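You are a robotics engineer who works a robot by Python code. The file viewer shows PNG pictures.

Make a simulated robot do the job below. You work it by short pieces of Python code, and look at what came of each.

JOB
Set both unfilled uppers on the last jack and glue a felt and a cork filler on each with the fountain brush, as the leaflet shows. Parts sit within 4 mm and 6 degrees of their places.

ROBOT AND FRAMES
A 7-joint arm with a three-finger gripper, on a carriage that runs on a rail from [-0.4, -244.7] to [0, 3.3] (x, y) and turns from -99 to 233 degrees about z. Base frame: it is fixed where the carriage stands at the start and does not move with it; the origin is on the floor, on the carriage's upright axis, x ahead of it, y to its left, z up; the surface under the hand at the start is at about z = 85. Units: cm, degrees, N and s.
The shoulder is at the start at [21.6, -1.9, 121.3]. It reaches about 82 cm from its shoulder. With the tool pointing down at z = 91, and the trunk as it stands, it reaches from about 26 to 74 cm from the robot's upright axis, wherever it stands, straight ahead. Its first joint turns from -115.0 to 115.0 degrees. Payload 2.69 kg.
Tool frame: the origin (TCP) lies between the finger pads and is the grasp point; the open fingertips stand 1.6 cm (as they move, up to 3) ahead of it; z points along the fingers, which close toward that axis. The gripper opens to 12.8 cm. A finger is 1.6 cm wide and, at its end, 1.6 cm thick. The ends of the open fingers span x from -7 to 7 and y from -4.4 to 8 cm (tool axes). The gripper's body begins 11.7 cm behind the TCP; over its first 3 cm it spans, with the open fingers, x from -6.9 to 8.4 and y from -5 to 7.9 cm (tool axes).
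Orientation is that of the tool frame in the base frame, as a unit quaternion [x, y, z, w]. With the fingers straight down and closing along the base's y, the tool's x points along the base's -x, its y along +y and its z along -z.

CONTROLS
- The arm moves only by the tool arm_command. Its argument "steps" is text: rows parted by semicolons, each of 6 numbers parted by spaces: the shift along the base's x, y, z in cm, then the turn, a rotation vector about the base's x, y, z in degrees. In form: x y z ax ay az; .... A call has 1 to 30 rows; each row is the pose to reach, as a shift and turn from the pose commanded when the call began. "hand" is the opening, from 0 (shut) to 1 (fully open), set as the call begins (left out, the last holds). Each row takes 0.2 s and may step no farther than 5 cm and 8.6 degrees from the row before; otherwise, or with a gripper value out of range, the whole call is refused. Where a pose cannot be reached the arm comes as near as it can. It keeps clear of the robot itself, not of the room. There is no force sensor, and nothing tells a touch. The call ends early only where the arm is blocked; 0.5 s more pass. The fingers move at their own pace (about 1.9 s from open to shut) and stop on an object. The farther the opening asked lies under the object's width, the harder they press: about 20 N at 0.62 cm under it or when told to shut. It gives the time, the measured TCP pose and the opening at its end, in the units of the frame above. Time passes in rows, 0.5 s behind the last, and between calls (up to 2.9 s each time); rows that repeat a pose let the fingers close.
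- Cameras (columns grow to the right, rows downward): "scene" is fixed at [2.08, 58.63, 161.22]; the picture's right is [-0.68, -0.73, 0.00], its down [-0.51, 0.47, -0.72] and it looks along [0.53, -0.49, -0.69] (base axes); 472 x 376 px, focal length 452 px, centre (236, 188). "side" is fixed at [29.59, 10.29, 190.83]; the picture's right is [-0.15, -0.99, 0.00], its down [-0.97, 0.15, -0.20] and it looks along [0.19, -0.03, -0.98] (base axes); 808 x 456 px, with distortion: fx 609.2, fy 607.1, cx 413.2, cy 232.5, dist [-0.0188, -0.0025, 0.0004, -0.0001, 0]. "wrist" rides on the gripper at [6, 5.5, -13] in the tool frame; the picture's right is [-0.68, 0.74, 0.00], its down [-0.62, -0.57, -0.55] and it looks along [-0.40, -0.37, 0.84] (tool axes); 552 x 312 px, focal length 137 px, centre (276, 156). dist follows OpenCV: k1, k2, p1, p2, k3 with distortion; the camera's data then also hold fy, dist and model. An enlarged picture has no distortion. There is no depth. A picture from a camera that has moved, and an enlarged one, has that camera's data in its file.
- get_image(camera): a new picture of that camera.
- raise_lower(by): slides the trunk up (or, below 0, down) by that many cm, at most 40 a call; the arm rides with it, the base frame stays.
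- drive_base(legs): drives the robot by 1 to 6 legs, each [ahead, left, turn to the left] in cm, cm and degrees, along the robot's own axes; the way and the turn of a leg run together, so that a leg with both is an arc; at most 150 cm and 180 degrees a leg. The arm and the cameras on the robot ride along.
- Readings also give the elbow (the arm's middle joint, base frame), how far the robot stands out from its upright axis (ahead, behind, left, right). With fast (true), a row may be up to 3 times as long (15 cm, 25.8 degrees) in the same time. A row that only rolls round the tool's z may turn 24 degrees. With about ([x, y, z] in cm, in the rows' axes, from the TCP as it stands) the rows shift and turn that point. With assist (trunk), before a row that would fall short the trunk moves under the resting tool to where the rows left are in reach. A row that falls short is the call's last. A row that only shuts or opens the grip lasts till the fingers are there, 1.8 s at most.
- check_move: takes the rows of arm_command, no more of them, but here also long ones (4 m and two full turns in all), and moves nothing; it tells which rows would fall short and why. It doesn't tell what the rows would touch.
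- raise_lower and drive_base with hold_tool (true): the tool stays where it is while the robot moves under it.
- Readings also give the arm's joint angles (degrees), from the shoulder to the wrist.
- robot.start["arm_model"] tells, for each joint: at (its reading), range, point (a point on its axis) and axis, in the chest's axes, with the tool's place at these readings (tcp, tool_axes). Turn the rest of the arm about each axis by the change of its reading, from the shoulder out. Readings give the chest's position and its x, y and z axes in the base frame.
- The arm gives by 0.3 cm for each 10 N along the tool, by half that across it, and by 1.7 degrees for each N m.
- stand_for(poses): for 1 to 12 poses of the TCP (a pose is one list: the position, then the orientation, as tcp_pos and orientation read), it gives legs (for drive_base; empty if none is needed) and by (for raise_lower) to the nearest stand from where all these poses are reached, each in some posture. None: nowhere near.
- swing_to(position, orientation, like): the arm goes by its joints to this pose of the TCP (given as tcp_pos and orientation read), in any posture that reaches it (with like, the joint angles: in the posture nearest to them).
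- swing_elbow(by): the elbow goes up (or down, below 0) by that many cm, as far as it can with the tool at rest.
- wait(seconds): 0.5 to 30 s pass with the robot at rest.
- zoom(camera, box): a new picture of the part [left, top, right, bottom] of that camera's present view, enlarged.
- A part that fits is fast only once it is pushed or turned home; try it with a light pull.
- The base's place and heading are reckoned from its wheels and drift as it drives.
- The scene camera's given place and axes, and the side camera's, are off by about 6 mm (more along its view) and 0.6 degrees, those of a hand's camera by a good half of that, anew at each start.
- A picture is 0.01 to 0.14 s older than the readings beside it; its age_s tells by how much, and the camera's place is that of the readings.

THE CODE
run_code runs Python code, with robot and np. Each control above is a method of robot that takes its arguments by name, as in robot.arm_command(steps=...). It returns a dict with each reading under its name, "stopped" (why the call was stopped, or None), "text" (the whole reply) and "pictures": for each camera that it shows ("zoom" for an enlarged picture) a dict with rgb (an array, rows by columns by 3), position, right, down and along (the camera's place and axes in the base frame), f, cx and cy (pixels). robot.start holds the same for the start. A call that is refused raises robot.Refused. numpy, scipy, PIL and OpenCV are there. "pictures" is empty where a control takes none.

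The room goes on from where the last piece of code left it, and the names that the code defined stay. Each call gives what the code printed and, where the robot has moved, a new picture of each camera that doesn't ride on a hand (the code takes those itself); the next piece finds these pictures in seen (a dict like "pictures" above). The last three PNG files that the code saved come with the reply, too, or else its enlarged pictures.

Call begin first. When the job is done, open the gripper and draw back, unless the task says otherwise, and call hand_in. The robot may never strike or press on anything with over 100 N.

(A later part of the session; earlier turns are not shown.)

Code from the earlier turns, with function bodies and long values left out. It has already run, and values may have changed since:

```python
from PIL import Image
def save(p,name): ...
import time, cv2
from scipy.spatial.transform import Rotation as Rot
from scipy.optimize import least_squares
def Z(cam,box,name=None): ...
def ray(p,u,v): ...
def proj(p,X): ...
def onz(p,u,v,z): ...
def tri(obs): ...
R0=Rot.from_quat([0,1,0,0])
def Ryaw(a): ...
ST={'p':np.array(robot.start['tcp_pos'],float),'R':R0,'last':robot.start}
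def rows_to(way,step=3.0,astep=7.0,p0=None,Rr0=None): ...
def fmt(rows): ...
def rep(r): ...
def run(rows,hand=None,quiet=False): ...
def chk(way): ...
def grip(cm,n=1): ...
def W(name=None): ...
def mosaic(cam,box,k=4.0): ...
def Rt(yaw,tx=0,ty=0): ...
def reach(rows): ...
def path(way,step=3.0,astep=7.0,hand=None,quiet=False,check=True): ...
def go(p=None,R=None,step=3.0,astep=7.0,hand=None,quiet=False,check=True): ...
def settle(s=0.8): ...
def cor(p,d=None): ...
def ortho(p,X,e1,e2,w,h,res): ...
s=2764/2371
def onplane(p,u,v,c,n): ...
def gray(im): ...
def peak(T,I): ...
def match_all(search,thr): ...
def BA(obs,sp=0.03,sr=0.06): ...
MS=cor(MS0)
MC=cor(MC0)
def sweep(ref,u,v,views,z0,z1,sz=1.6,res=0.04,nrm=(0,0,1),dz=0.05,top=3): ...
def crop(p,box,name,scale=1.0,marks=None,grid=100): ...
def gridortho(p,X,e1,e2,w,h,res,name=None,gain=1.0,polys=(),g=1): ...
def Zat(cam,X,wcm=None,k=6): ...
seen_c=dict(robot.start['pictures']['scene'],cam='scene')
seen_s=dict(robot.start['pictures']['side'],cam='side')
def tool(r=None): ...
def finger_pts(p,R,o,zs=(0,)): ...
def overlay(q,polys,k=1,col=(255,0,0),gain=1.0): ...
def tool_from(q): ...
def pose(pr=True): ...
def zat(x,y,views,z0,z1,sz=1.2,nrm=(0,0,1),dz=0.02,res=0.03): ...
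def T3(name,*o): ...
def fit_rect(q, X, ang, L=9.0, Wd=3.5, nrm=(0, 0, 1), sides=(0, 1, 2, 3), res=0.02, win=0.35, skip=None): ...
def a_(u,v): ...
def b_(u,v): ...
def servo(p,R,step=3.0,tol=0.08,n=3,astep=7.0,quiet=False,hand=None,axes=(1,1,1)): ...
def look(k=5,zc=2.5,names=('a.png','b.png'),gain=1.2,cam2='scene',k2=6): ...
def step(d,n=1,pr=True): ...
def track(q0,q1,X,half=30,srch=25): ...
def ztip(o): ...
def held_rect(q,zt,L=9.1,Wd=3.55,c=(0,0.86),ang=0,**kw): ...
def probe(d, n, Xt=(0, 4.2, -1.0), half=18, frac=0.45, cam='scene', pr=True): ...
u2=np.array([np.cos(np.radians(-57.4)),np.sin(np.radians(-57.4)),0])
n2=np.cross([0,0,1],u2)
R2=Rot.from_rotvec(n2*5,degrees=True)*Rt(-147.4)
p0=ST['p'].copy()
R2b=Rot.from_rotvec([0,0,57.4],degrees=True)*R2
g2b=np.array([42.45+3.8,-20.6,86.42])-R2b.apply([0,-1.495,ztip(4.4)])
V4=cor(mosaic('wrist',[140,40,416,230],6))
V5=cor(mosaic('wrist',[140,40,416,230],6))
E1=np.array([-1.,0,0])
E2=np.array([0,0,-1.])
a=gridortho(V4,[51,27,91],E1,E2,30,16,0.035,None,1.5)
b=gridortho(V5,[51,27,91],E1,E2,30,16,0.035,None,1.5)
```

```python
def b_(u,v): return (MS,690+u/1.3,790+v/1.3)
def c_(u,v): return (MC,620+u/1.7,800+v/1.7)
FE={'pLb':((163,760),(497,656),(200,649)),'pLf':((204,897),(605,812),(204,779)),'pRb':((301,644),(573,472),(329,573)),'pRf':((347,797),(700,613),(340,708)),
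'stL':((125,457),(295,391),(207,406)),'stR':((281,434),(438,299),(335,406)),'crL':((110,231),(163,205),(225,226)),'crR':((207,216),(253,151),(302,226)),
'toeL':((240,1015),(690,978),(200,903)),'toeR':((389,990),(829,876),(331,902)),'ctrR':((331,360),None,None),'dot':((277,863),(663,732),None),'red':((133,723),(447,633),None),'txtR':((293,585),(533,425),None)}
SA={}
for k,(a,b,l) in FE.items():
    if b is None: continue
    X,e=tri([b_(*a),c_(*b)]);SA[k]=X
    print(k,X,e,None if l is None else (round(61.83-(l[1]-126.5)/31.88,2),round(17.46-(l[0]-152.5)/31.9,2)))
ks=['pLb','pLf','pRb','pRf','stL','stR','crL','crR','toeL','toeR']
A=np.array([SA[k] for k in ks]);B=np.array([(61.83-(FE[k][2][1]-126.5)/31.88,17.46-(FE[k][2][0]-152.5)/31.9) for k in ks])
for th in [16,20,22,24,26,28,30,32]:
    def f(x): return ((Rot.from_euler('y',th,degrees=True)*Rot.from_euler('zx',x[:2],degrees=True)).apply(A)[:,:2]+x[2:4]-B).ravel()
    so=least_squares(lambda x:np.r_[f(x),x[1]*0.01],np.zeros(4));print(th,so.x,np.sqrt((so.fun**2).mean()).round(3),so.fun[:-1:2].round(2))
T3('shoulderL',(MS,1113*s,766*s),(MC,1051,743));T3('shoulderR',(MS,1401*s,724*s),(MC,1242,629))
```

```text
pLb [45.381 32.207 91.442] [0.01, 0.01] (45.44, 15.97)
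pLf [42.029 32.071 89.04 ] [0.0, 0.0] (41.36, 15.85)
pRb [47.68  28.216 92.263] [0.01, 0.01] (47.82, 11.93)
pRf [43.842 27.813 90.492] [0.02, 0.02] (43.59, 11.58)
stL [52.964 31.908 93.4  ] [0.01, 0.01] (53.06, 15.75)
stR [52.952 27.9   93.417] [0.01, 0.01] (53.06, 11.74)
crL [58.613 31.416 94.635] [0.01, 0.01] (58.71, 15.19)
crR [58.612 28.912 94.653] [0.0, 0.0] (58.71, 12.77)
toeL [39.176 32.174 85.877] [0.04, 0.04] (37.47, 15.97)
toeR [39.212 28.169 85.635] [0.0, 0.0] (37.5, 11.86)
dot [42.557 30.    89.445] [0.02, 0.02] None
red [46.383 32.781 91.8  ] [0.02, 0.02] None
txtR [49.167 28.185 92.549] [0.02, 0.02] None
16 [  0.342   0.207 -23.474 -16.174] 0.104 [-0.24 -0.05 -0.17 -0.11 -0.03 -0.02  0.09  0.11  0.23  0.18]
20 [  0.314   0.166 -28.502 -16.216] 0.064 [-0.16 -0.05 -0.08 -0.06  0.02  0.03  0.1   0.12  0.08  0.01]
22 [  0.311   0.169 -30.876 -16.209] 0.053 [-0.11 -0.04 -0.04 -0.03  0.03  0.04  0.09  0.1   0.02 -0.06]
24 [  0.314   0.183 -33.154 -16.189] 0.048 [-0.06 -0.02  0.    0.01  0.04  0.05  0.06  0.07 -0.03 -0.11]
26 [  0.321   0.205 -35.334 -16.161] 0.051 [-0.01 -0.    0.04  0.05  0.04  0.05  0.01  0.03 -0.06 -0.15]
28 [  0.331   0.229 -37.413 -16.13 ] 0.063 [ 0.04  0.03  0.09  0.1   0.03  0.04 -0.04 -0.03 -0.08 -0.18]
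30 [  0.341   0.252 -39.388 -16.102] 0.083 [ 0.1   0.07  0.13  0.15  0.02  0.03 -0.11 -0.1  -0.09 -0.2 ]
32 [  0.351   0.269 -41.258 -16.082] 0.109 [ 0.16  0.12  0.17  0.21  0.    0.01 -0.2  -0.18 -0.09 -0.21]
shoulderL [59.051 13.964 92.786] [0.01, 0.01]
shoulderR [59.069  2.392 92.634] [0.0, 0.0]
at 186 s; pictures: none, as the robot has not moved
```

```python
th=24.7
def f(x): return ((Rot.from_euler('y',th,degrees=True)*Rot.from_euler('zx',[x[0],0],degrees=True)).apply(A)[:,:2]+x[1:3]-B).ravel()
so=least_squares(f,np.zeros(3),loss='soft_l1',f_scale=0.05);RA=Rot.from_euler('y',th,degrees=True)*Rot.from_euler('z',so.x[0],degrees=True)
tA=np.array([so.x[1],so.x[2],0]);tA[2]=-(RA.apply(SA['stL'])[2]+RA.apply(SA['stR'])[2])/2
SM={k:RA.apply(v)+tA for k,v in SA.items()}
for k,v in SM.items(): print(k,v)
RgA=Rot.from_rotvec([0,-12.3,0],degrees=True)*Rt(1.0);nS=RgA.apply([0,0,-1])
gA=np.array([54.34,28.69,93.04])
go([50,20,108],Rt(60));go(gA+[0,-0.24,0]+10*nS,RgA,hand=11.2/12.8)
go(gA+[0,-0.24,0]+3.5*nS,RgA,step=1.5);settle(0.5);p,R_=pose()
qw=cor(mosaic('wrist',[150,20,430,230],4));save(qw,'a.png')
```

```text
pLb [45.385 15.983  1.383]
pLf [41.336 15.833  0.601]
pRb [47.831 12.001  1.162]
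pRf [43.605 11.583  1.156]
stL [53.093 15.715 -0.007]
stR [53.104 11.707  0.007]
crL [58.744 15.246 -1.246]
crR [58.759 12.742 -1.234]
toeL [37.422 15.925 -1.079]
toeR [37.368 11.92  -1.321]
dot [41.993 13.764  0.745]
red [46.442 16.561  1.291]
txtR [49.301 11.976  0.8  ]
t 188.6 tcp [ 49.99  20.09 107.98] err [-0.01  0.09 -0.02] rerr [ 0.06 -0.1  -0.25] open 12.8 J [32.2, -75.1, 34.5, 80.6, -21.6, 76.4, -38.2] stop None
t 190.8 tcp [ 52.26  28.45 102.85] err [ 0.05 -0.    0.04] rerr [-0.01  0.01  0.04] open 11.19 J [29.1, -82.7, 45.3, 74.7, -29.2, 62.5, 42.6] stop None
t 192.2 tcp [53.58 28.32 96.3 ] err [-0.014 -0.13  -0.16 ] rerr [0.2  0.01 0.17] open 11.19 J [30.2, -82.5, 53.7, 73.9, -27.7, 53.2, 46.0] stop None
pose [53.684 28.5   96.423] d_cmd [ 0.09   0.05  -0.037] [-0.02 -0.09  0.12]
at 193 s; pictures: scene, side, a.png
```

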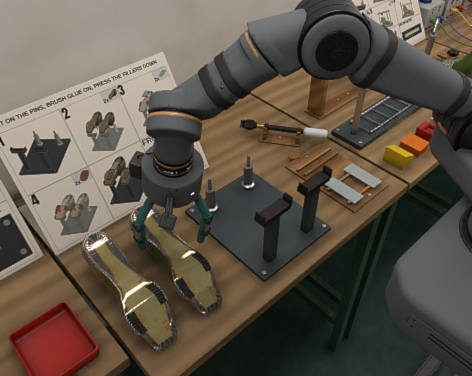

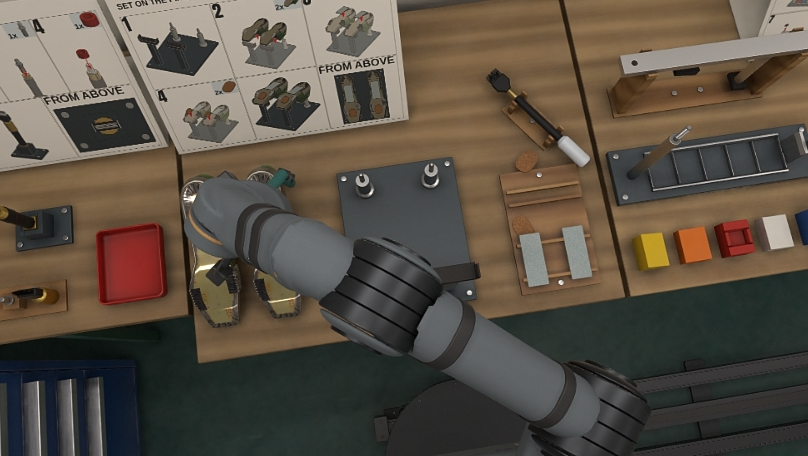

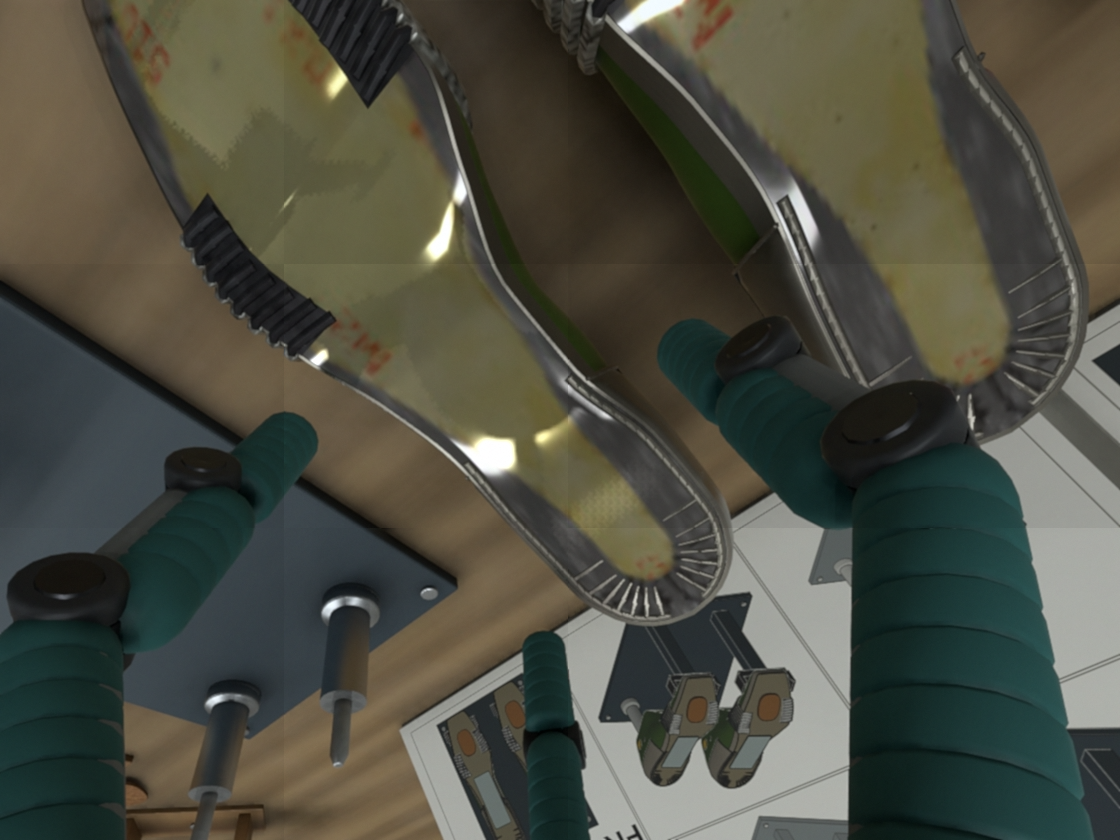

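```python
go(gA+[0,-0.24,0],RgA,step=0.8);grip(10.0);go(gA,RgA);settle(0.5);pA0,RA0=pose()
WA0=cor(mosaic('wrist',[150,0,430,230],4))
grip(8.0);settle(0.8);print(ST['last']['opening']);pose()
WA1=cor(mosaic('wrist',[150,0,430,230],4))
im=np.hstack([overlay(WA0,[]),overlay(WA1,[])]);Image.fromarray(im).resize((1344,552)).save('a.png')
q=Zat('scene',gA,k=4);save(q,'b.png')
```

```text
t 194.1 tcp [54.41 28.38 92.97] err [ 0.07 -0.07 -0.07] rerr [-0.04  0.01  0.26] open 11.19 J [29.8, -81.4, 58.7, 72.3, -27.3, 49.1, 47.7] stop None
t 194.6 tcp [54.42 28.38 92.97] err [ 0.08 -0.07 -0.07] rerr [-0.04  0.01  0.26] open 10.01 J [29.8, -81.4, 58.7, 72.4, -27.3, 49.0, 47.7] stop None
t 195.1 tcp [54.33 28.64 92.96] err [-0.01 -0.05 -0.08] rerr [0.09 0.01 0.16] open 10.01 J [29.3, -81.0, 58.9, 72.0, -27.3, 49.3, 47.6] stop None
pose [54.424 28.705 92.948] d_cmd [ 0.084  0.015 -0.092] [-0.05 -0.1   0.2 ]
t 196.8 tcp [54.33 28.84 93.03] err [-0.01  0.15 -0.01] rerr [ 0.1  -0.1   0.05] open 8.5 J [29.5, -81.2, 58.7, 72.1, -27.2, 49.2, 47.9] stop None
8.5
pose [54.499 28.705 93.063] d_cmd [0.159 0.015 0.023] [ 0.04 -0.13 -0.12]
at 198 s; pictures: scene, side, a.png, b.png
```

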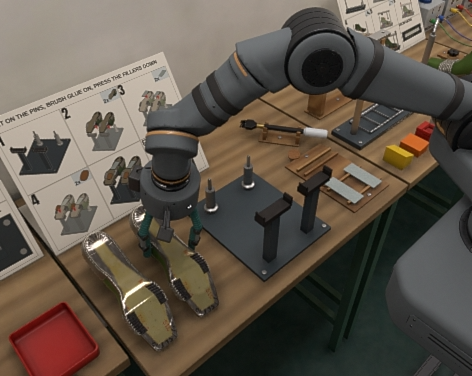

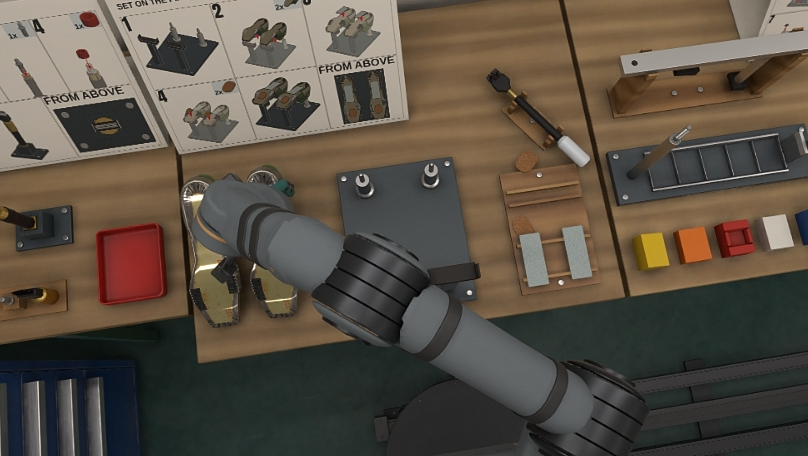

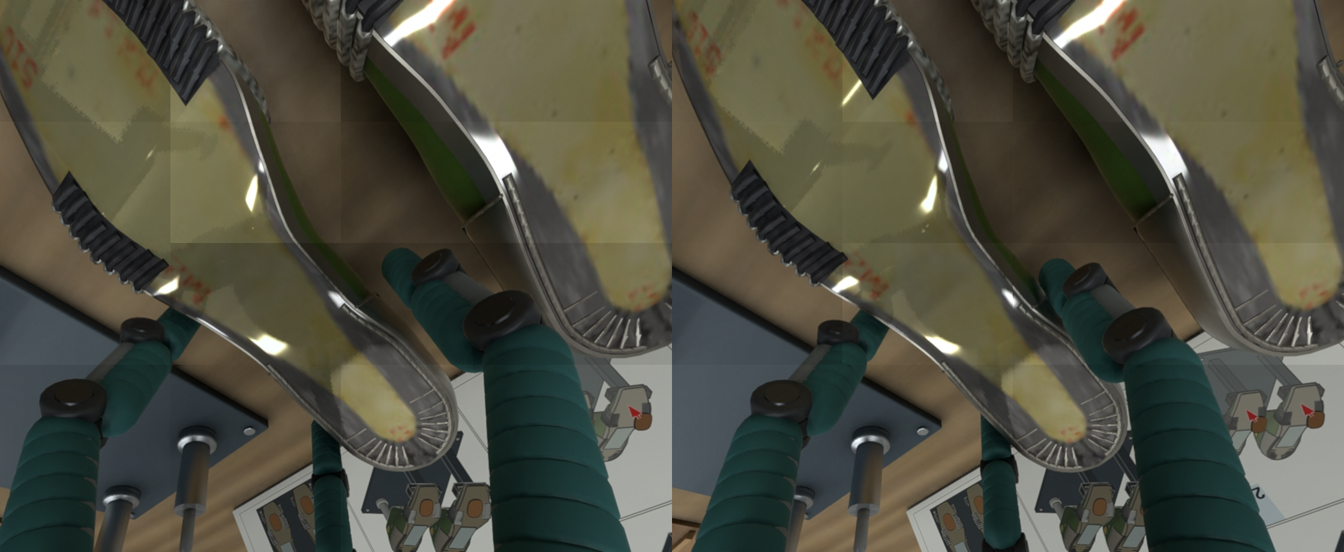

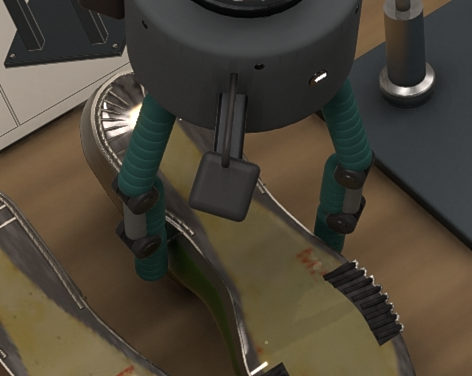

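```python
grip(7.2);settle(0.5)
go(gA+[0,0,3],RgA,step=0.6);settle(0.8);pose()
WA2=cor(mosaic('wrist',[150,0,430,230],4))
im=np.hstack([overlay(WA1,[]),overlay(WA2,[])]);Image.fromarray(im).resize((1344,552)).save('a.png')
```

```text
t 198.2 tcp [54.31 28.83 93.03] err [-0.03  0.14 -0.01] rerr [ 0.12 -0.1  -0.07] open 8.49 J [29.5, -81.3, 58.7, 72.1, -27.3, 49.2, 48.0] stop None
t 200.2 tcp [54.33 28.64 96.08] err [-0.01 -0.05  0.04] rerr [-0.11 -0.1  -0.09] open 8.49 J [28.6, -80.3, 54.7, 72.9, -27.7, 53.1, 45.8] stop None
pose [54.537 28.759 95.854] d_cmd [ 0.197  0.069 -0.186] [-0.05 -0.01 -0.1 ]
at 201 s; pictures: scene, side, a.png
```

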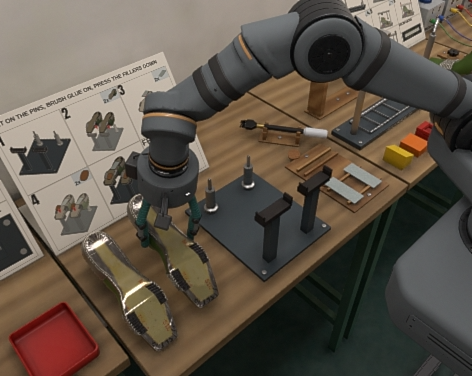

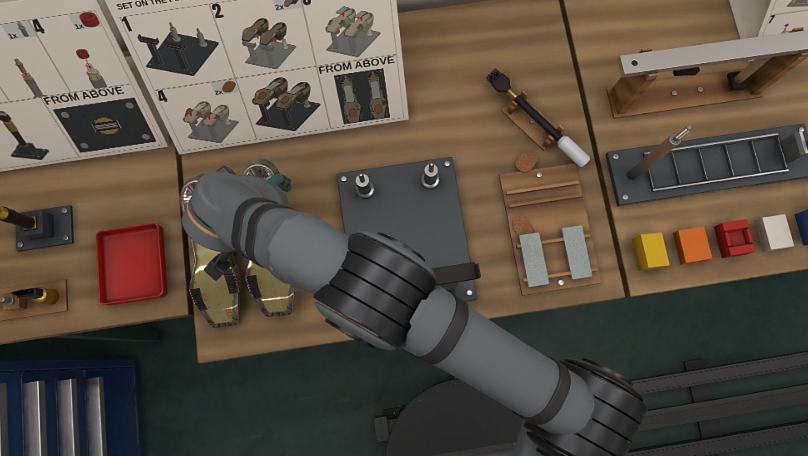

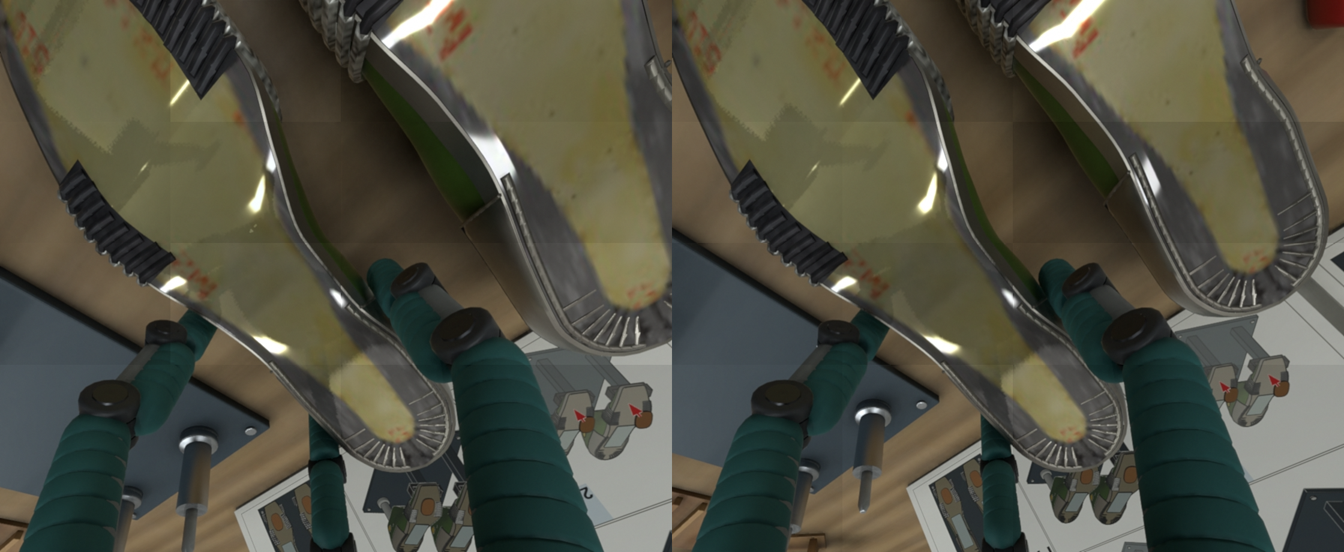

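```python
def moved(q,R,t):  # camera expressed in an object frame whose pose in the world is X=R*x+t
    Ri=R.inv();o=dict(q);o.update(position=Ri.apply(q['position']-t),right=Ri.apply(q['right']),down=Ri.apply(q['down']),along=Ri.apply(q['along']));return o
TA=(RA.inv(),-RA.inv().apply(tA))
def slope(x): return np.interp(x,[37.4,40,42.5,45,46.5,48,50,53,60],[25,22,13,5,0,-8,-12.3,-12.3,-12.3])
def basis(x):
    a=np.radians(slope(x));return np.array([0,-1.,0]),-np.array([np.cos(a),0,np.sin(a)])
def hp(im):
    g=gray(im);g=np.log(g+10);return g-cv2.GaussianBlur(g,(0,0),12)
def shoe_fit(qs,T,refs,keys,search=0.5,thr=0.6,sz=1.5,res=0.025,its=2,pr=True):
    R,t=T
    for it in range(its):
        obs=[]
        for qi,q in enumerate(qs):
            qo=moved(q,R,t)
            for k in keys:
                X=SM[k];e1,e2=basis(X[0]);im=ortho(qo,X,e1,e2,sz+2*search,sz+2*search,res)
                if (im.sum(2)==0).mean()>0.02: continue
                I=hp(im);best=(0,0,0)
                for rf in refs:
                    tm=ortho(rf,X,e1,e2,sz+1,sz+1,res)
                    if (tm.sum(2)==0).mean()>0.02: continue
                    m=int(round(0.5/res));c=peak(hp(tm)[m:-m,m:-m],I)
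                    if c[2]>best[2]: best=c
                if best[2]>thr: obs.append((qi,k,proj(qo,X+res*(best[0]*e1+best[1]*e2)),best[2]))
        c0=R.apply([50,13.8,0])+t
        def mk(x):
            dR=Rot.from_rotvec(x[:3],degrees=True);return dR*R,dR.apply(t-c0)+c0+x[3:]
        def f(x):
            R1,t1=mk(x);return np.r_[np.concatenate([proj(qs[qi],R1.apply(SM[k])+t1)-uv for qi,k,uv,sc in obs]),x*0.05]
        so=least_squares(f,np.zeros(6),loss='cauchy',f_scale=1.0);R,t=mk(so.x);search=0.3
    if pr: print([(qi,k,round(float(sc),2),round(float(e),1)) for (qi,k,uv,sc),e in zip(obs,np.linalg.norm(so.fun[:-6].reshape(-1,2),axis=1))])
    return R,t
REF=[moved(MS,*TA),moved(MC,*TA)]
KEYS=['pLb','pLf','pRb','pRf','stL','stR','crL','crR','txtR','red','dot']
T0=shoe_fit([WA0],TA,REF,KEYS,thr=0.5)
print((T0[0]*TA[0].inv()).as_rotvec(degrees=True),T0[0].apply(SM['stL'])+T0[1]-SA['stL'])
def mark(q,T,keys=KEYS):
    im=np.array(q['rgb']).copy()
    for k in keys:
        u,v=proj(q,T[0].apply(SM[k])+T[1])-0.5;cv2.circle(im,(int(u*16),int(v*16)),40,(0,255,255),1,cv2.LINE_AA,4)
    return im
Image.fromarray(mark(WA0,T0)[:800,:820]).save('a.png')
```

```text
[(0, 'pLb', 0.94, 2.3), (0, 'pRb', 0.82, 2.8), (0, 'pRf', 0.96, 0.2), (0, 'stL', 0.63, 3.5), (0, 'stR', 0.77, 0.8), (0, 'crL', 0.89, 0.6), (0, 'crR', 0.82, 0.1), (0, 'red', 0.66, 0.4)]
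[0.759 0.014 0.036] [-0.028  0.068 -0.004]
at 201 s; pictures: a.png
```

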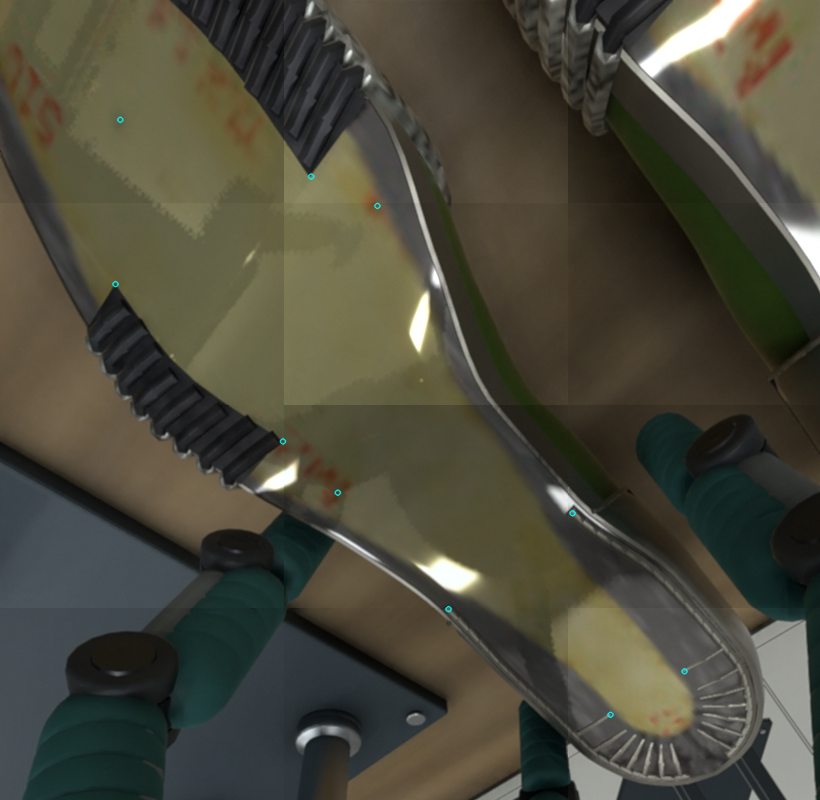

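```python
dT=np.mean([T0[0].apply(SM[k])+T0[1]-SA[k] for k in ['pLb','pRb','pRf','stL','stR','crL','crR']],0);print(dT)
REFW=moved(WA0,TA[0],TA[1]+dT)
T2=shoe_fit([WA2],(TA[0],TA[1]+[0,0,3]),[REFW],KEYS,search=0.8,thr=0.5,its=3)
def inhand(q,T):
    p,R=tool_from(q);return R.inv()*T[0],R.inv().apply(T[1]-p)
HA=inhand(WA2,T2)
print((T2[0]*TA[0].inv()).as_rotvec(degrees=True))
def tool_for(T,H):
    R=T[0]*H[0].inv();return T[1]-R.apply(H[1]),R
pJ,RJ=tool_for((Rot.identity(),np.zeros(3)),HA);print(pJ,(RJ*R0.inv()).as_rotvec(degrees=True))
Rshow=Rot.from_euler('z',47,degrees=True)*Rot.from_euler('x',55,degrees=True)*RJ;print(Rshow.apply([0,0,1]))
go(gA+[-2,0,12],RgA,step=1.5)
go([47,25,118],RJ,step=2,astep=4)
chk([([44,24,128],Rot.from_euler('z',47,degrees=True)*RJ),([42,24,132],Rshow)])
```

```text
[-0.027  0.074 -0.032]
[(0, 'pLb', 0.81, 0.7), (0, 'pRb', 0.87, 0.9), (0, 'pRf', 0.99, 0.3), (0, 'stL', 0.69, 2.7), (0, 'stR', 0.95, 1.4), (0, 'crL', 1.0, 0.2), (0, 'crR', 0.98, 0.5), (0, 'txtR', 0.6, 1.0), (0, 'red', 0.98, 3.9), (0, 'dot', 0.62, 0.1)]
[-0.503  0.105 -2.64 ]
[54.263 12.371 -0.953] [ 1.415 12.267  3.483]
[-0.738  0.397 -0.546]
t 202.8 tcp [ 52.38  28.71 104.81] err [ 0.04  0.02 -0.23] rerr [-0.11 -0.22 -0.09] open 8.49 J [28.8, -82.5, 43.8, 71.7, -30.4, 67.8, 40.1] stop None
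t 204.7 tcp [ 46.88  25.11 118.  ] err [-0.12  0.11  0.  ] rerr [ 0.07  0.02 -0.05] open 8.49 J [11.2, -52.4, 32.4, 60.8, -30.3, 117.0, -1.3] stop None
would fall short: row 2 (row 2: joint 6 at its end (1 is at the shoulder); short by 4.0 cm and 49.0 degrees; the last pose is in reach with the trunk moved by 10.0 cm; with assist the robot looks for a place from which the rows are in reach)
at 205 s; pictures: scene, side
```

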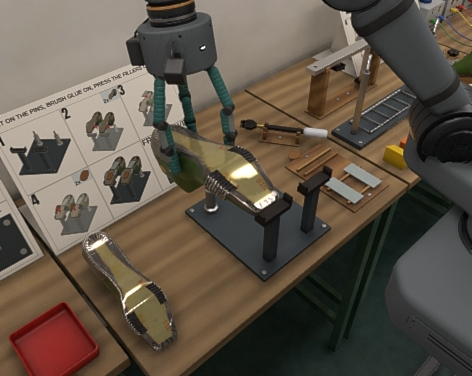

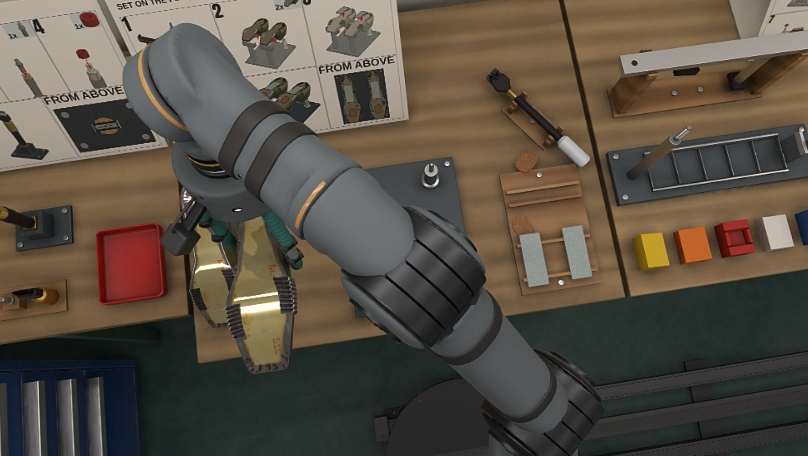

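```python
for p,yaw,roll in [([42,26,128],20,60),([42,28,128],0,65),([40,28,126],10,65),([40,28,124],25,65),([38,28,124],25,70),([38,28,128],10,70)]:
    Rs=Rot.from_euler('z',yaw,degrees=True)*Rot.from_euler('x',roll,degrees=True)
    R=Rs*RJ;hole=np.array(p)+Rs.apply(np.array([59.1,13.95,-8.5])-pJ);d=MC['position']-hole;d/=np.linalg.norm(d)
    print(p,yaw,roll,'graze',np.degrees(np.arcsin(d@Rs.apply([0,0,-1]))).round(1),proj(cor(seen_c),hole),reach(rows_to([(p,R)],2,4))[:120])
```

```text
[42, 26, 128] 20 60 graze 13.5 [152.256 137.36 ] every row is in reach
[42, 28, 128] 0 65 graze 5.5 [133.121 126.833] every row is in reach
[40, 28, 126] 10 65 graze 10.2 [145.279 153.222] every row is in reach
[40, 28, 124] 25 65 graze 15.8 [153.376 175.571] every row is in reach
[38, 28, 124] 25 70 graze 20.2 [161.426 180.127] every row is in reach
[38, 28, 128] 10 70 graze 15.3 [150.765 144.371] every row is in reach
at 205 s; pictures: scene, side
```

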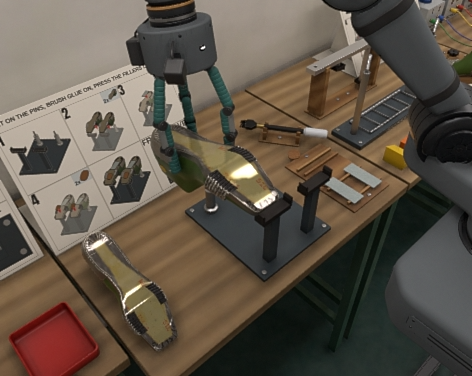

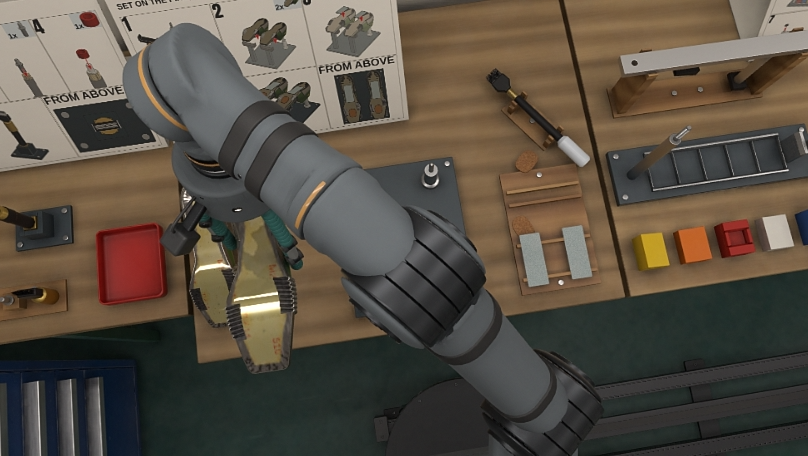

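```python
SHOW=[]
def shoe_now(H):
    p,R=pose(False);return R*H[0],p+R.apply(H[1])
for p,yaw,roll in [([43,28,123],35,38),([41,28,124],27,68)]:
    Rs=Rot.from_euler('z',yaw,degrees=True)*Rot.from_euler('x',roll,degrees=True)
    go(p,Rs*RJ,step=1.5,astep=3);settle(1)
    T=shoe_now(HA);uv=proj(cor(seen_c),T[0].apply([[37,14,0],[64,14,0],[64,14,-10],[37,14,-5],[50,14,3]])+T[1])
    q=cor(mosaic('scene',[*(uv.min(0)-12),*(uv.max(0)+12)],6));SHOW.append((q,T))
ims=[np.array(gridortho(moved(q,*T),[50.5,13.9,-3.5],E1,E2,28,14,0.03,None,1.5)) for q,T in SHOW]
Image.fromarray(np.vstack(ims)).save('a.png')
```

```text
t 209.5 tcp [ 42.94  28.08 122.85] err [-0.06  0.08 -0.15] rerr [ 0.01 -0.08  0.  ] open 8.49 J [17.5, -48.5, 34.9, 59.3, -7.3, 126.8, -54.2] stop None
t 213.2 tcp [ 40.93  27.93 123.94] err [-0.07 -0.07 -0.06] rerr [-0.02 -0.1  -0.27] open 8.49 J [36.5, -60.2, 37.9, 79.4, 26.1, 115.3, -68.3] stop None
at 214 s; pictures: scene, side, a.png
```

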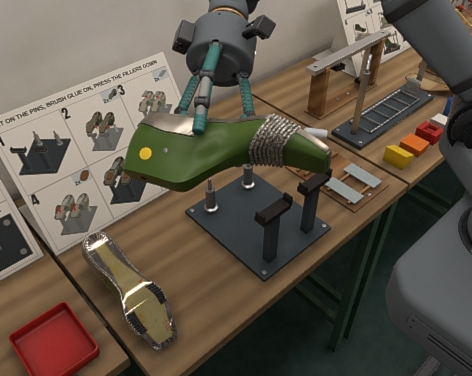

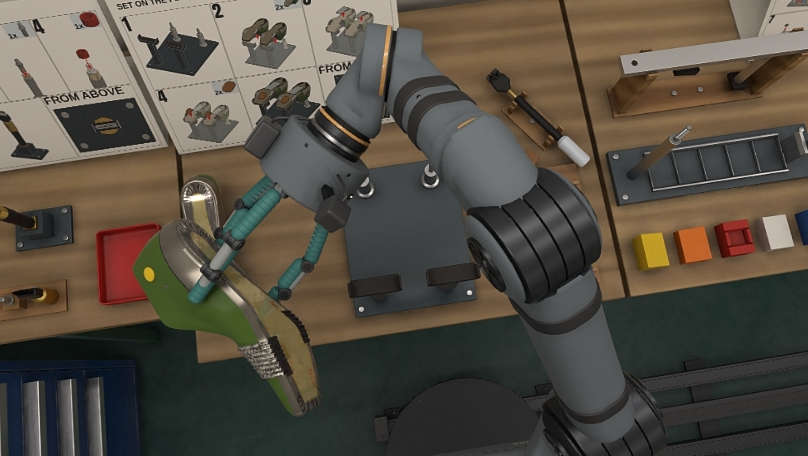

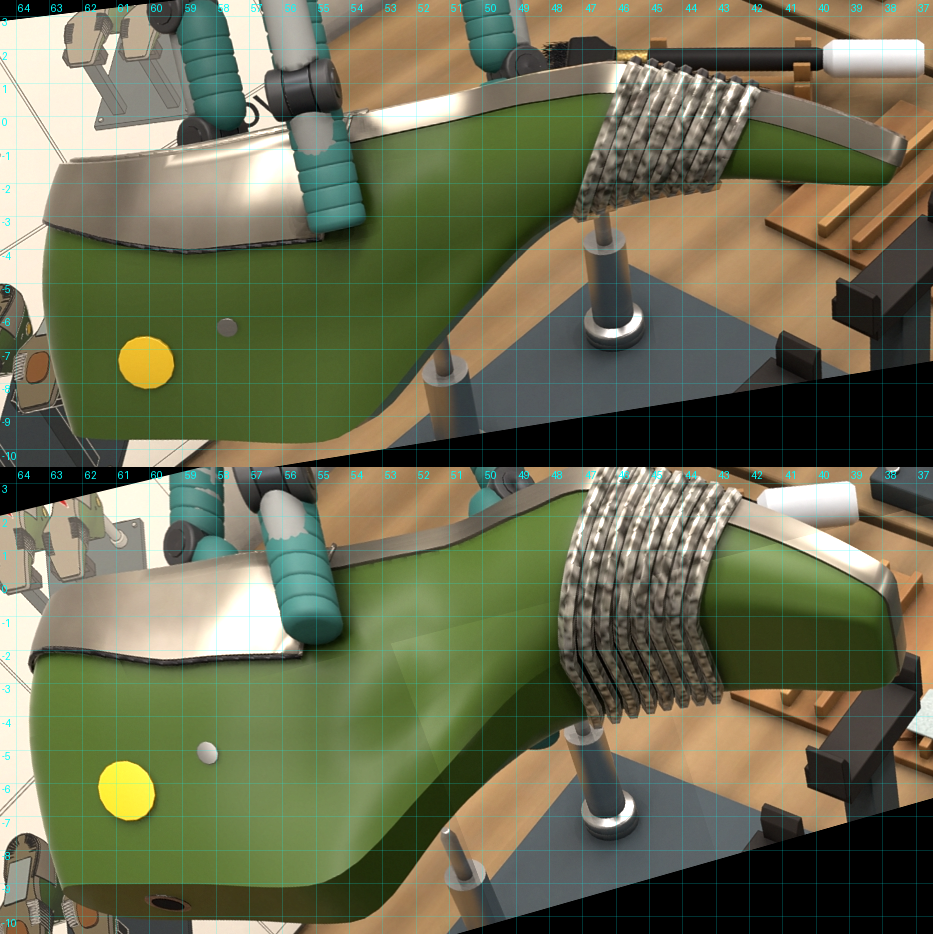

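```python
WA3=cor(mosaic('wrist',[150,0,430,230],4))
T3_=shoe_fit([WA3],shoe_now(HA),[REFW,moved(WA2,*T2)],KEYS,search=0.5,thr=0.5,its=2)
H3=inhand(WA3,T3_);print((H3[0]*HA[0].inv()).as_rotvec(degrees=True),H3[0].apply([59.3,13.9,-9.6])+H3[1]-HA[0].apply([59.3,13.9,-9.6])-HA[1])
qh=Zat('scene',T3_[0].apply([58,13.9,-8])+T3_[1]);qs=Zat('side',T3_[0].apply([56,13.9,-5])+T3_[1],k=4)
p,R_=pose(False);Image.fromarray(overlay(SHOW[1][0],finger_pts(p,R_,8.49,(0.15,)),1,gain=1.4)).save('b.png')
gridortho(moved(qh,*T3_),[58.5,13.9,-9.6],np.array([-1.,0,0]),np.array([0,-1.,0]),11,7,0.015,'a.png',2.2)
```

```text
[(0, 'pLb', 0.89, 0.5), (0, 'pRb', 0.76, 0.6), (0, 'pRf', 0.88, 0.5), (0, 'crL', 0.94, 0.6), (0, 'crR', 0.94, 0.3), (0, 'txtR', 0.89, 0.3), (0, 'red', 0.52, 3.4)]
[0.317 0.167 0.076] [ 0.032 -0.056  0.037]
at 214 s; pictures: b.png, a.png
```

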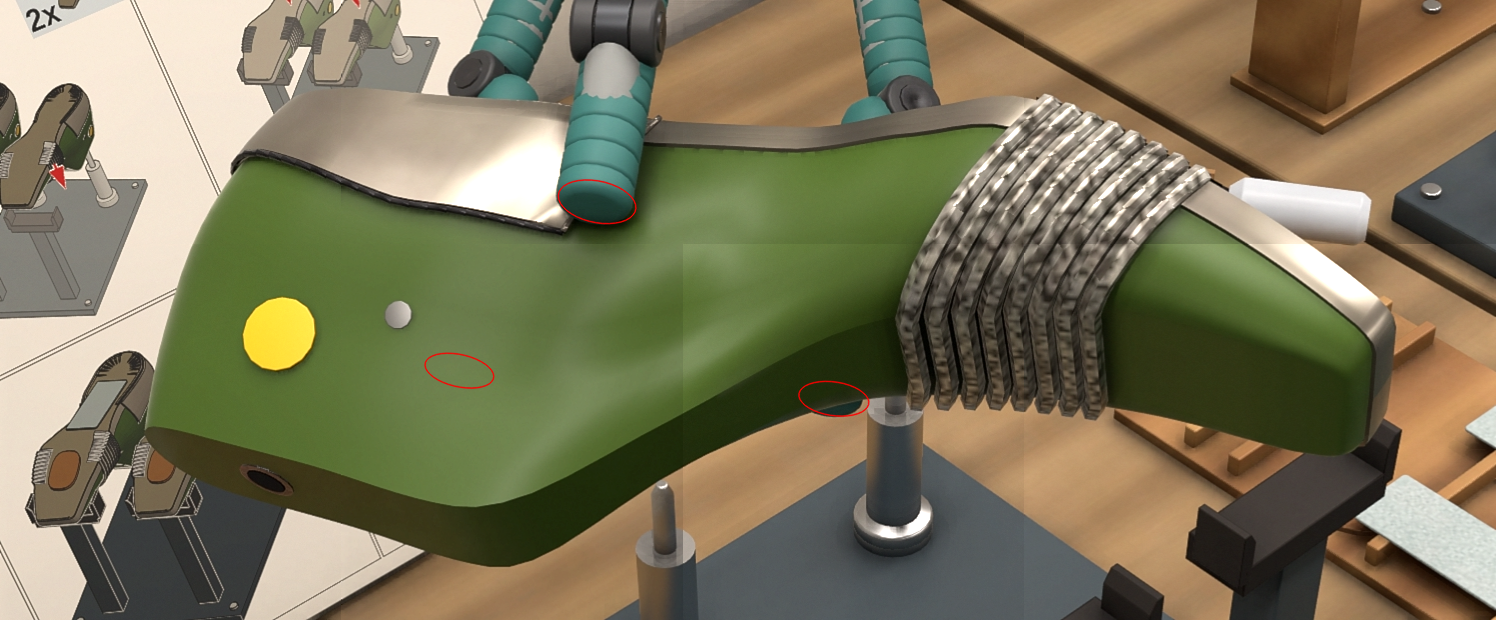

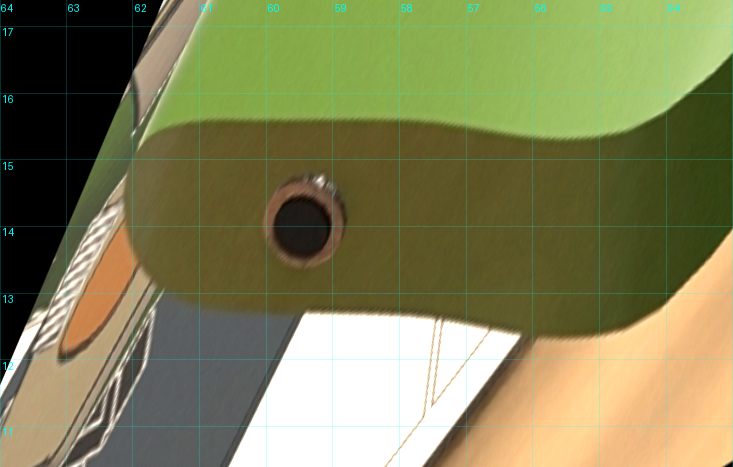

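```python
HOLE=np.array([59.5,13.89,-9.69]);PIN={'L':np.array([59.1,13.955]),'R':np.array([59.09,2.385])}
def target(side,zc,pitch=0.7):
    R=Rot.from_euler('y',pitch,degrees=True);return R,np.r_[PIN[side],zc]-R.apply(HOLE)
go([46,24,120],RJ,step=1.5,astep=3)
pT,RT=tool_for(target('R',96.8),HA);print(pT)
go(pT+[0,0,6],RT,step=2,astep=3);go(pT,RT,step=1.2);settle(1);pose()
WA4=cor(mosaic('wrist',[150,0,430,230],4))
T4=shoe_fit([WA4],shoe_now(HA),[REFW,moved(WA2,*T2)],KEYS,search=0.5,thr=0.5,its=2)
H4=inhand(WA4,T4);print('inhand change',(H4[0]*HA[0].inv()).as_rotvec(degrees=True),H4[0].apply(HOLE)+H4[1]-HA[0].apply(HOLE)-HA[1])
def fixed_views(T,k=6):
    out=[]
    for cam,base in (('scene',seen_c),('side',seen_s)):
        uv=proj(cor(base),T[0].apply([[37,10,0],[37,18,0],[64,10,0],[64,18,0],[60,14,-13],[45,14,3]])+T[1])
        out.append(cor(mosaic(cam,[*(uv.min(0)-8),*(uv.max(0)+8)],k)))
    return out
FV=fixed_views(T4)
Image.fromarray(mark(FV[0],T4)).save('a.png')
```

```text
t 220.3 tcp [ 45.95  24.08 119.92] err [-0.05  0.08 -0.08] rerr [ 0.1  -0.21  0.18] open 8.49 J [8.8, -49.3, 27.5, 64.9, -31.2, 118.4, -3.1] stop None
[ 53.96    0.866 105.6  ]
t 223.5 tcp [ 53.93   0.98 111.51] err [-0.03   0.114 -0.09 ] rerr [ 0.03 -0.21 -0.27] open 8.49 J [32.8, -45.0, 33.3, 75.3, -27.4, 100.9, -23.1] stop None
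t 225.1 tcp [ 54.05   0.89 105.39] err [ 0.09   0.024 -0.21 ] rerr [-0.07 -0.1  -0.14] open 8.49 J [36.1, -49.0, 38.3, 81.4, -21.0, 86.3, -17.2] stop None
pose [ 54.109   0.765 105.391] d_cmd [ 0.149 -0.1   -0.209] [ 0.09 -0.15 -0.18]
[(0, 'pLb', 0.88, 0.7), (0, 'pRb', 0.66, 0.8), (0, 'pRf', 0.63, 0.8), (0, 'stL', 0.8, 0.3), (0, 'crL', 0.96, 0.4), (0, 'crR', 0.94, 0.2), (0, 'txtR', 0.82, 0.6), (0, 'red', 0.82, 18.5), (0, 'dot', 0.62, 0.2)]
inhand change [ 0.076 -0.005  0.048] [ 0.013 -0.017  0.011]
at 226 s; pictures: scene, side, a.png
```

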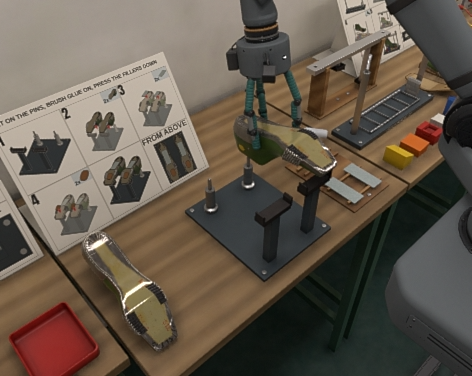

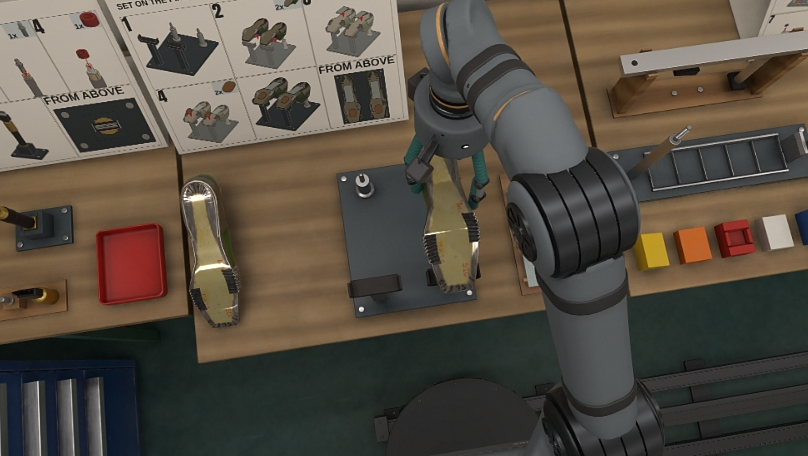

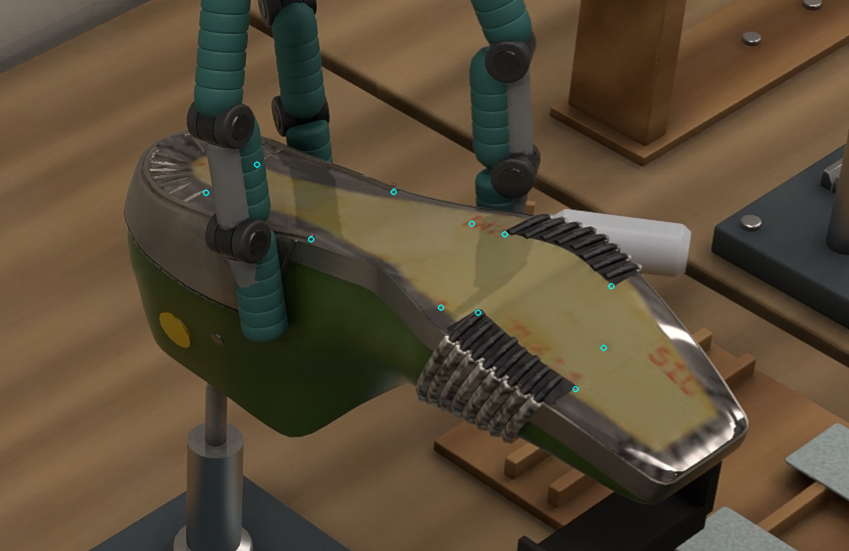

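```python
def shoe_trans(qs,T,refs,keys,search=0.4,thr=0.7,sz=1.5,res=0.025,pr=True):
    R,t=T;obs=[]
    for qi,q in enumerate(qs):
        qo=moved(q,R,t)
        for k in keys:
            X=SM[k];e1,e2=basis(X[0]);im=ortho(qo,X,e1,e2,sz+2*search,sz+2*search,res)
            if (im.sum(2)==0).mean()>0.02: continue
            tm=ortho(refs[qi],X,e1,e2,sz+1,sz+1,res);m=int(round(0.5/res));c=peak(hp(tm)[m:-m,m:-m],hp(im))
            if c[2]>thr: obs.append((qi,k,proj(qo,X+res*(c[0]*e1+c[1]*e2)),c[2]))
    f=lambda x:np.concatenate([proj(qs[qi],R.apply(SM[k])+t+x)-uv for qi,k,uv,sc in obs])
    so=least_squares(f,np.zeros(3),loss='cauchy')
    if pr: print([(qi,k,round(float(sc),2),round(float(e),1)) for (qi,k,uv,sc),e in zip(obs,np.linalg.norm(so.fun.reshape(-1,2),axis=1))],so.x)
    return R,t+so.x
T5=shoe_trans(FV,T4,[REF[1],REF[0]],KEYS)
print('hole',T5[0].apply(HOLE)+T5[1],'via wrist',T4[0].apply(HOLE)+T4[1],'rot',T5[0].as_rotvec(degrees=True),'toe',T5[0].apply([40.5,13.89,-1.95])+T5[1])
print('dT',dT)
```

```text
[(0, 'pLb', 0.79, 1.1), (0, 'pLf', 0.9, 0.6), (0, 'pRf', 0.91, 1.2), (1, 'pLb', 0.76, 0.2), (1, 'pRb', 0.78, 1.1)] [-0.042 -0.023  0.096]
hole [59.211  2.241 96.695] via wrist [59.253  2.264 96.599] rot [ 0.007  0.538 -0.212] toe [ 40.284   2.311 104.613]
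dT [-0.027  0.074 -0.032]
at 226 s; pictures: none, as the robot has not moved
```

```python
def nudge(d,rv=(0,0,0),about=None):
    dR=Rot.from_rotvec(rv,degrees=True);about=ST['p'] if about is None else np.array(about)
    p=about+dR.apply(ST['p']-about)+np.array(d);R=dR*ST['R']
    run(rows_to([(p,R)],0.5,2)+[(p,R)],quiet=True)
nudge([-0.14,0.14,-0.6],[0,0.1,0.2],about=[59.2,2.25,96.7])
def descend(Xs,dz,n,half=22,stop=0.28):
    # Xs: world points on the held thing / fingers, tracked in the scene zoom
    Xs=[np.array(X,float) for X in Xs];C=np.mean(Xs,0)-[0,0,dz*n/2];q0=Zat('scene',C);tot=np.zeros((len(Xs),2))
    for i in range(n):
        step([0,0,-dz],pr=False);q1=Zat('scene',C);s_=''
        for j,X in enumerate(Xs):
            m,sc=track(q0,q1,X,half,srch=20);z=(X-q0['position'])@q0['along'];e=(proj(q0,X-[0,0,1])-proj(q0,X))*z/q0['f']
            a=(m@e)/(e@e);tot[j]+=[a,(m[0]*e[1]-m[1]*e[0])/np.linalg.norm(e)];Xs[j]=X-[0,0,a];s_+=' | down %.2f side %.2f (%.2f)'%(*tot[j],sc)
        print('cmd %.2f'%((i+1)*dz),s_,'tcp',ST['last']['tcp_pos']);q0=q1
        if (i+1)*dz-tot[:,0].min()>stop: print('blocked');break
    save(q1,'a.png');return tot
disc=onplane(FV[0],174,330,np.array([0,4.7,0]),np.array([0,1.,0]));print(disc)
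p,R_=pose()
tot=descend([disc+[-0.14,0.14,-0.6],p+R_.apply([0,5.8,-1.2])],0.3,6)
```

```text
[59.028  4.7   99.239]
pose [ 53.854   1.046 105.109] d_cmd [0.014 0.059 0.099] [ 0.28 -0.12  0.06]
cmd 0.30  | down 0.28 side 0.07 (1.00) | down 0.28 side 0.05 (0.99) tcp [53.85, 0.96, 104.7]
cmd 0.60  | down 0.59 side 0.02 (0.99) | down 0.58 side 0.00 (1.00) tcp [53.95, 1.07, 104.42]
cmd 0.90  | down 0.63 side -0.01 (0.99) | down 0.68 side 0.04 (0.99) tcp [53.78, 1.06, 104.26]
cmd 1.20  | down 0.64 side -0.00 (1.00) | down 0.81 side 0.08 (1.00) tcp [53.74, 0.98, 104.26]
blocked
at 230 s; pictures: scene, side, a.png
```

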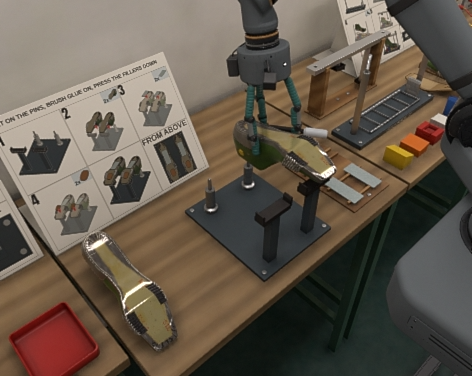

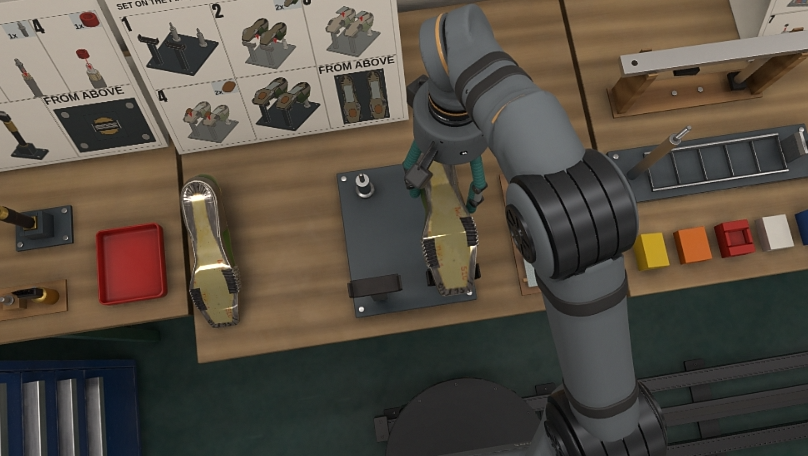

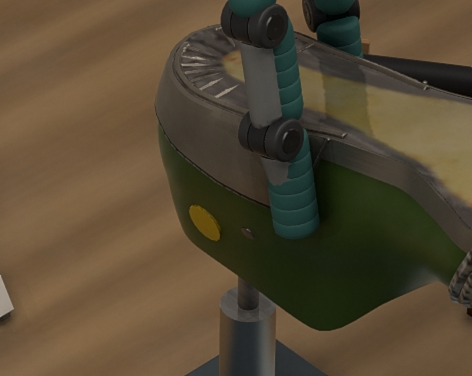

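```python
step([0,0,1.0],2);settle(0.5)
def disc_px(q):
    im=q['rgb'].astype(float);m=((im[...,0]>1.05*im[...,1])&(im[...,2]<0.45*im[...,1])&(im[...,0]>60)).astype(np.uint8)
    m=cv2.morphologyEx(m,cv2.MORPH_OPEN,np.ones((5,5),np.uint8))
    n,lab,st,ce=cv2.connectedComponentsWithStats(m);return [(int(st[i,4]),(ce[i]+0.5).round(1)) for i in range(1,n) if st[i,4]>300]
for q in [SHOW[0][0],SHOW[1][0],qh,qs,FV[0]]: print(q['rgb'].shape,disc_px(q))
WA5=cor(mosaic('wrist',[150,0,430,230],4))
T6=shoe_fit([WA5],shoe_now(HA),[REFW,moved(WA2,*T2),moved(WA4,*T4)],KEYS,search=0.5,thr=0.5,its=2)
H6=inhand(WA5,T6);print('inhand change',(H6[0]*HA[0].inv()).as_rotvec(degrees=True),H6[0].apply(HOLE)+H6[1]-HA[0].apply(HOLE)-HA[1])
FV2=fixed_views(T6);T7=shoe_trans(FV2,T6,[moved(FV[0],*T5),moved(FV[1],*T5)],KEYS)
print('hole',T7[0].apply(HOLE)+T7[1],T7[0].as_rotvec(degrees=True));print(disc_px(FV2[0]))
save(qs,'a.png')
```

```text
pose [ 53.972   0.972 104.846] d_cmd [ 0.132 -0.015  0.037] [ 0.16  0.09 -0.05]
(624, 1365, 3) [(3725, array([243. , 465.8]))]
(620, 1496, 3) [(4229, array([279.2, 333.9]))]
(376, 472, 3) [(4225, array([156.9,  87.1]))]
(455, 808, 3) [(1927, array([232.9, 181.4]))]
(551, 849, 3) [(666, array([174.9, 329.6]))]
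[(0, 'pLb', 0.95, 0.8), (0, 'pRb', 0.76, 0.3), (0, 'pRf', 0.86, 3.0), (0, 'stL', 0.93, 0.8), (0, 'stR', 0.8, 8.9), (0, 'crL', 0.99, 0.3), (0, 'crR', 0.99, 0.2), (0, 'txtR', 0.91, 0.6), (0, 'red', 0.96, 5.8), (0, 'dot', 0.77, 6.5)]
inhand change [ 0.927 -0.718  0.065] [-0.06  -0.109 -0.114]
[(0, 'pLb', 0.97, 0.7), (0, 'pLf', 0.98, 1.0), (0, 'pRb', 0.99, 0.2), (0, 'pRf', 1.0, 0.6), (0, 'stL', 0.98, 1.0), (0, 'crL', 0.99, 1.9), (0, 'crR', 0.83, 1.1), (0, 'txtR', 0.94, 0.4), (0, 'red', 0.87, 0.2), (0, 'dot', 0.95, 0.7), (1, 'pLb', 0.94, 1.0), (1, 'pLf', 1.0, 0.7), (1, 'pRb', 0.99, 0.6), (1, 'pRf', 0.95, 0.9), (1, 'stL', 0.85, 1.2), (1, 'stR', 0.93, 1.4), (1, 'crL', 0.99, 1.3), (1, 'crR', 0.99, 2.0), (1, 'txtR', 0.95, 0.4), (1, 'red', 0.91, 1.4), (1, 'dot', 0.92, 0.5)] [-0.047 -0.033 -0.057]
hole [59.133  2.384 96.045] [-0.71   0.143  0.289]
[(657, array([174.4, 331.3]))]
at 231 s; pictures: scene, side, a.png
```

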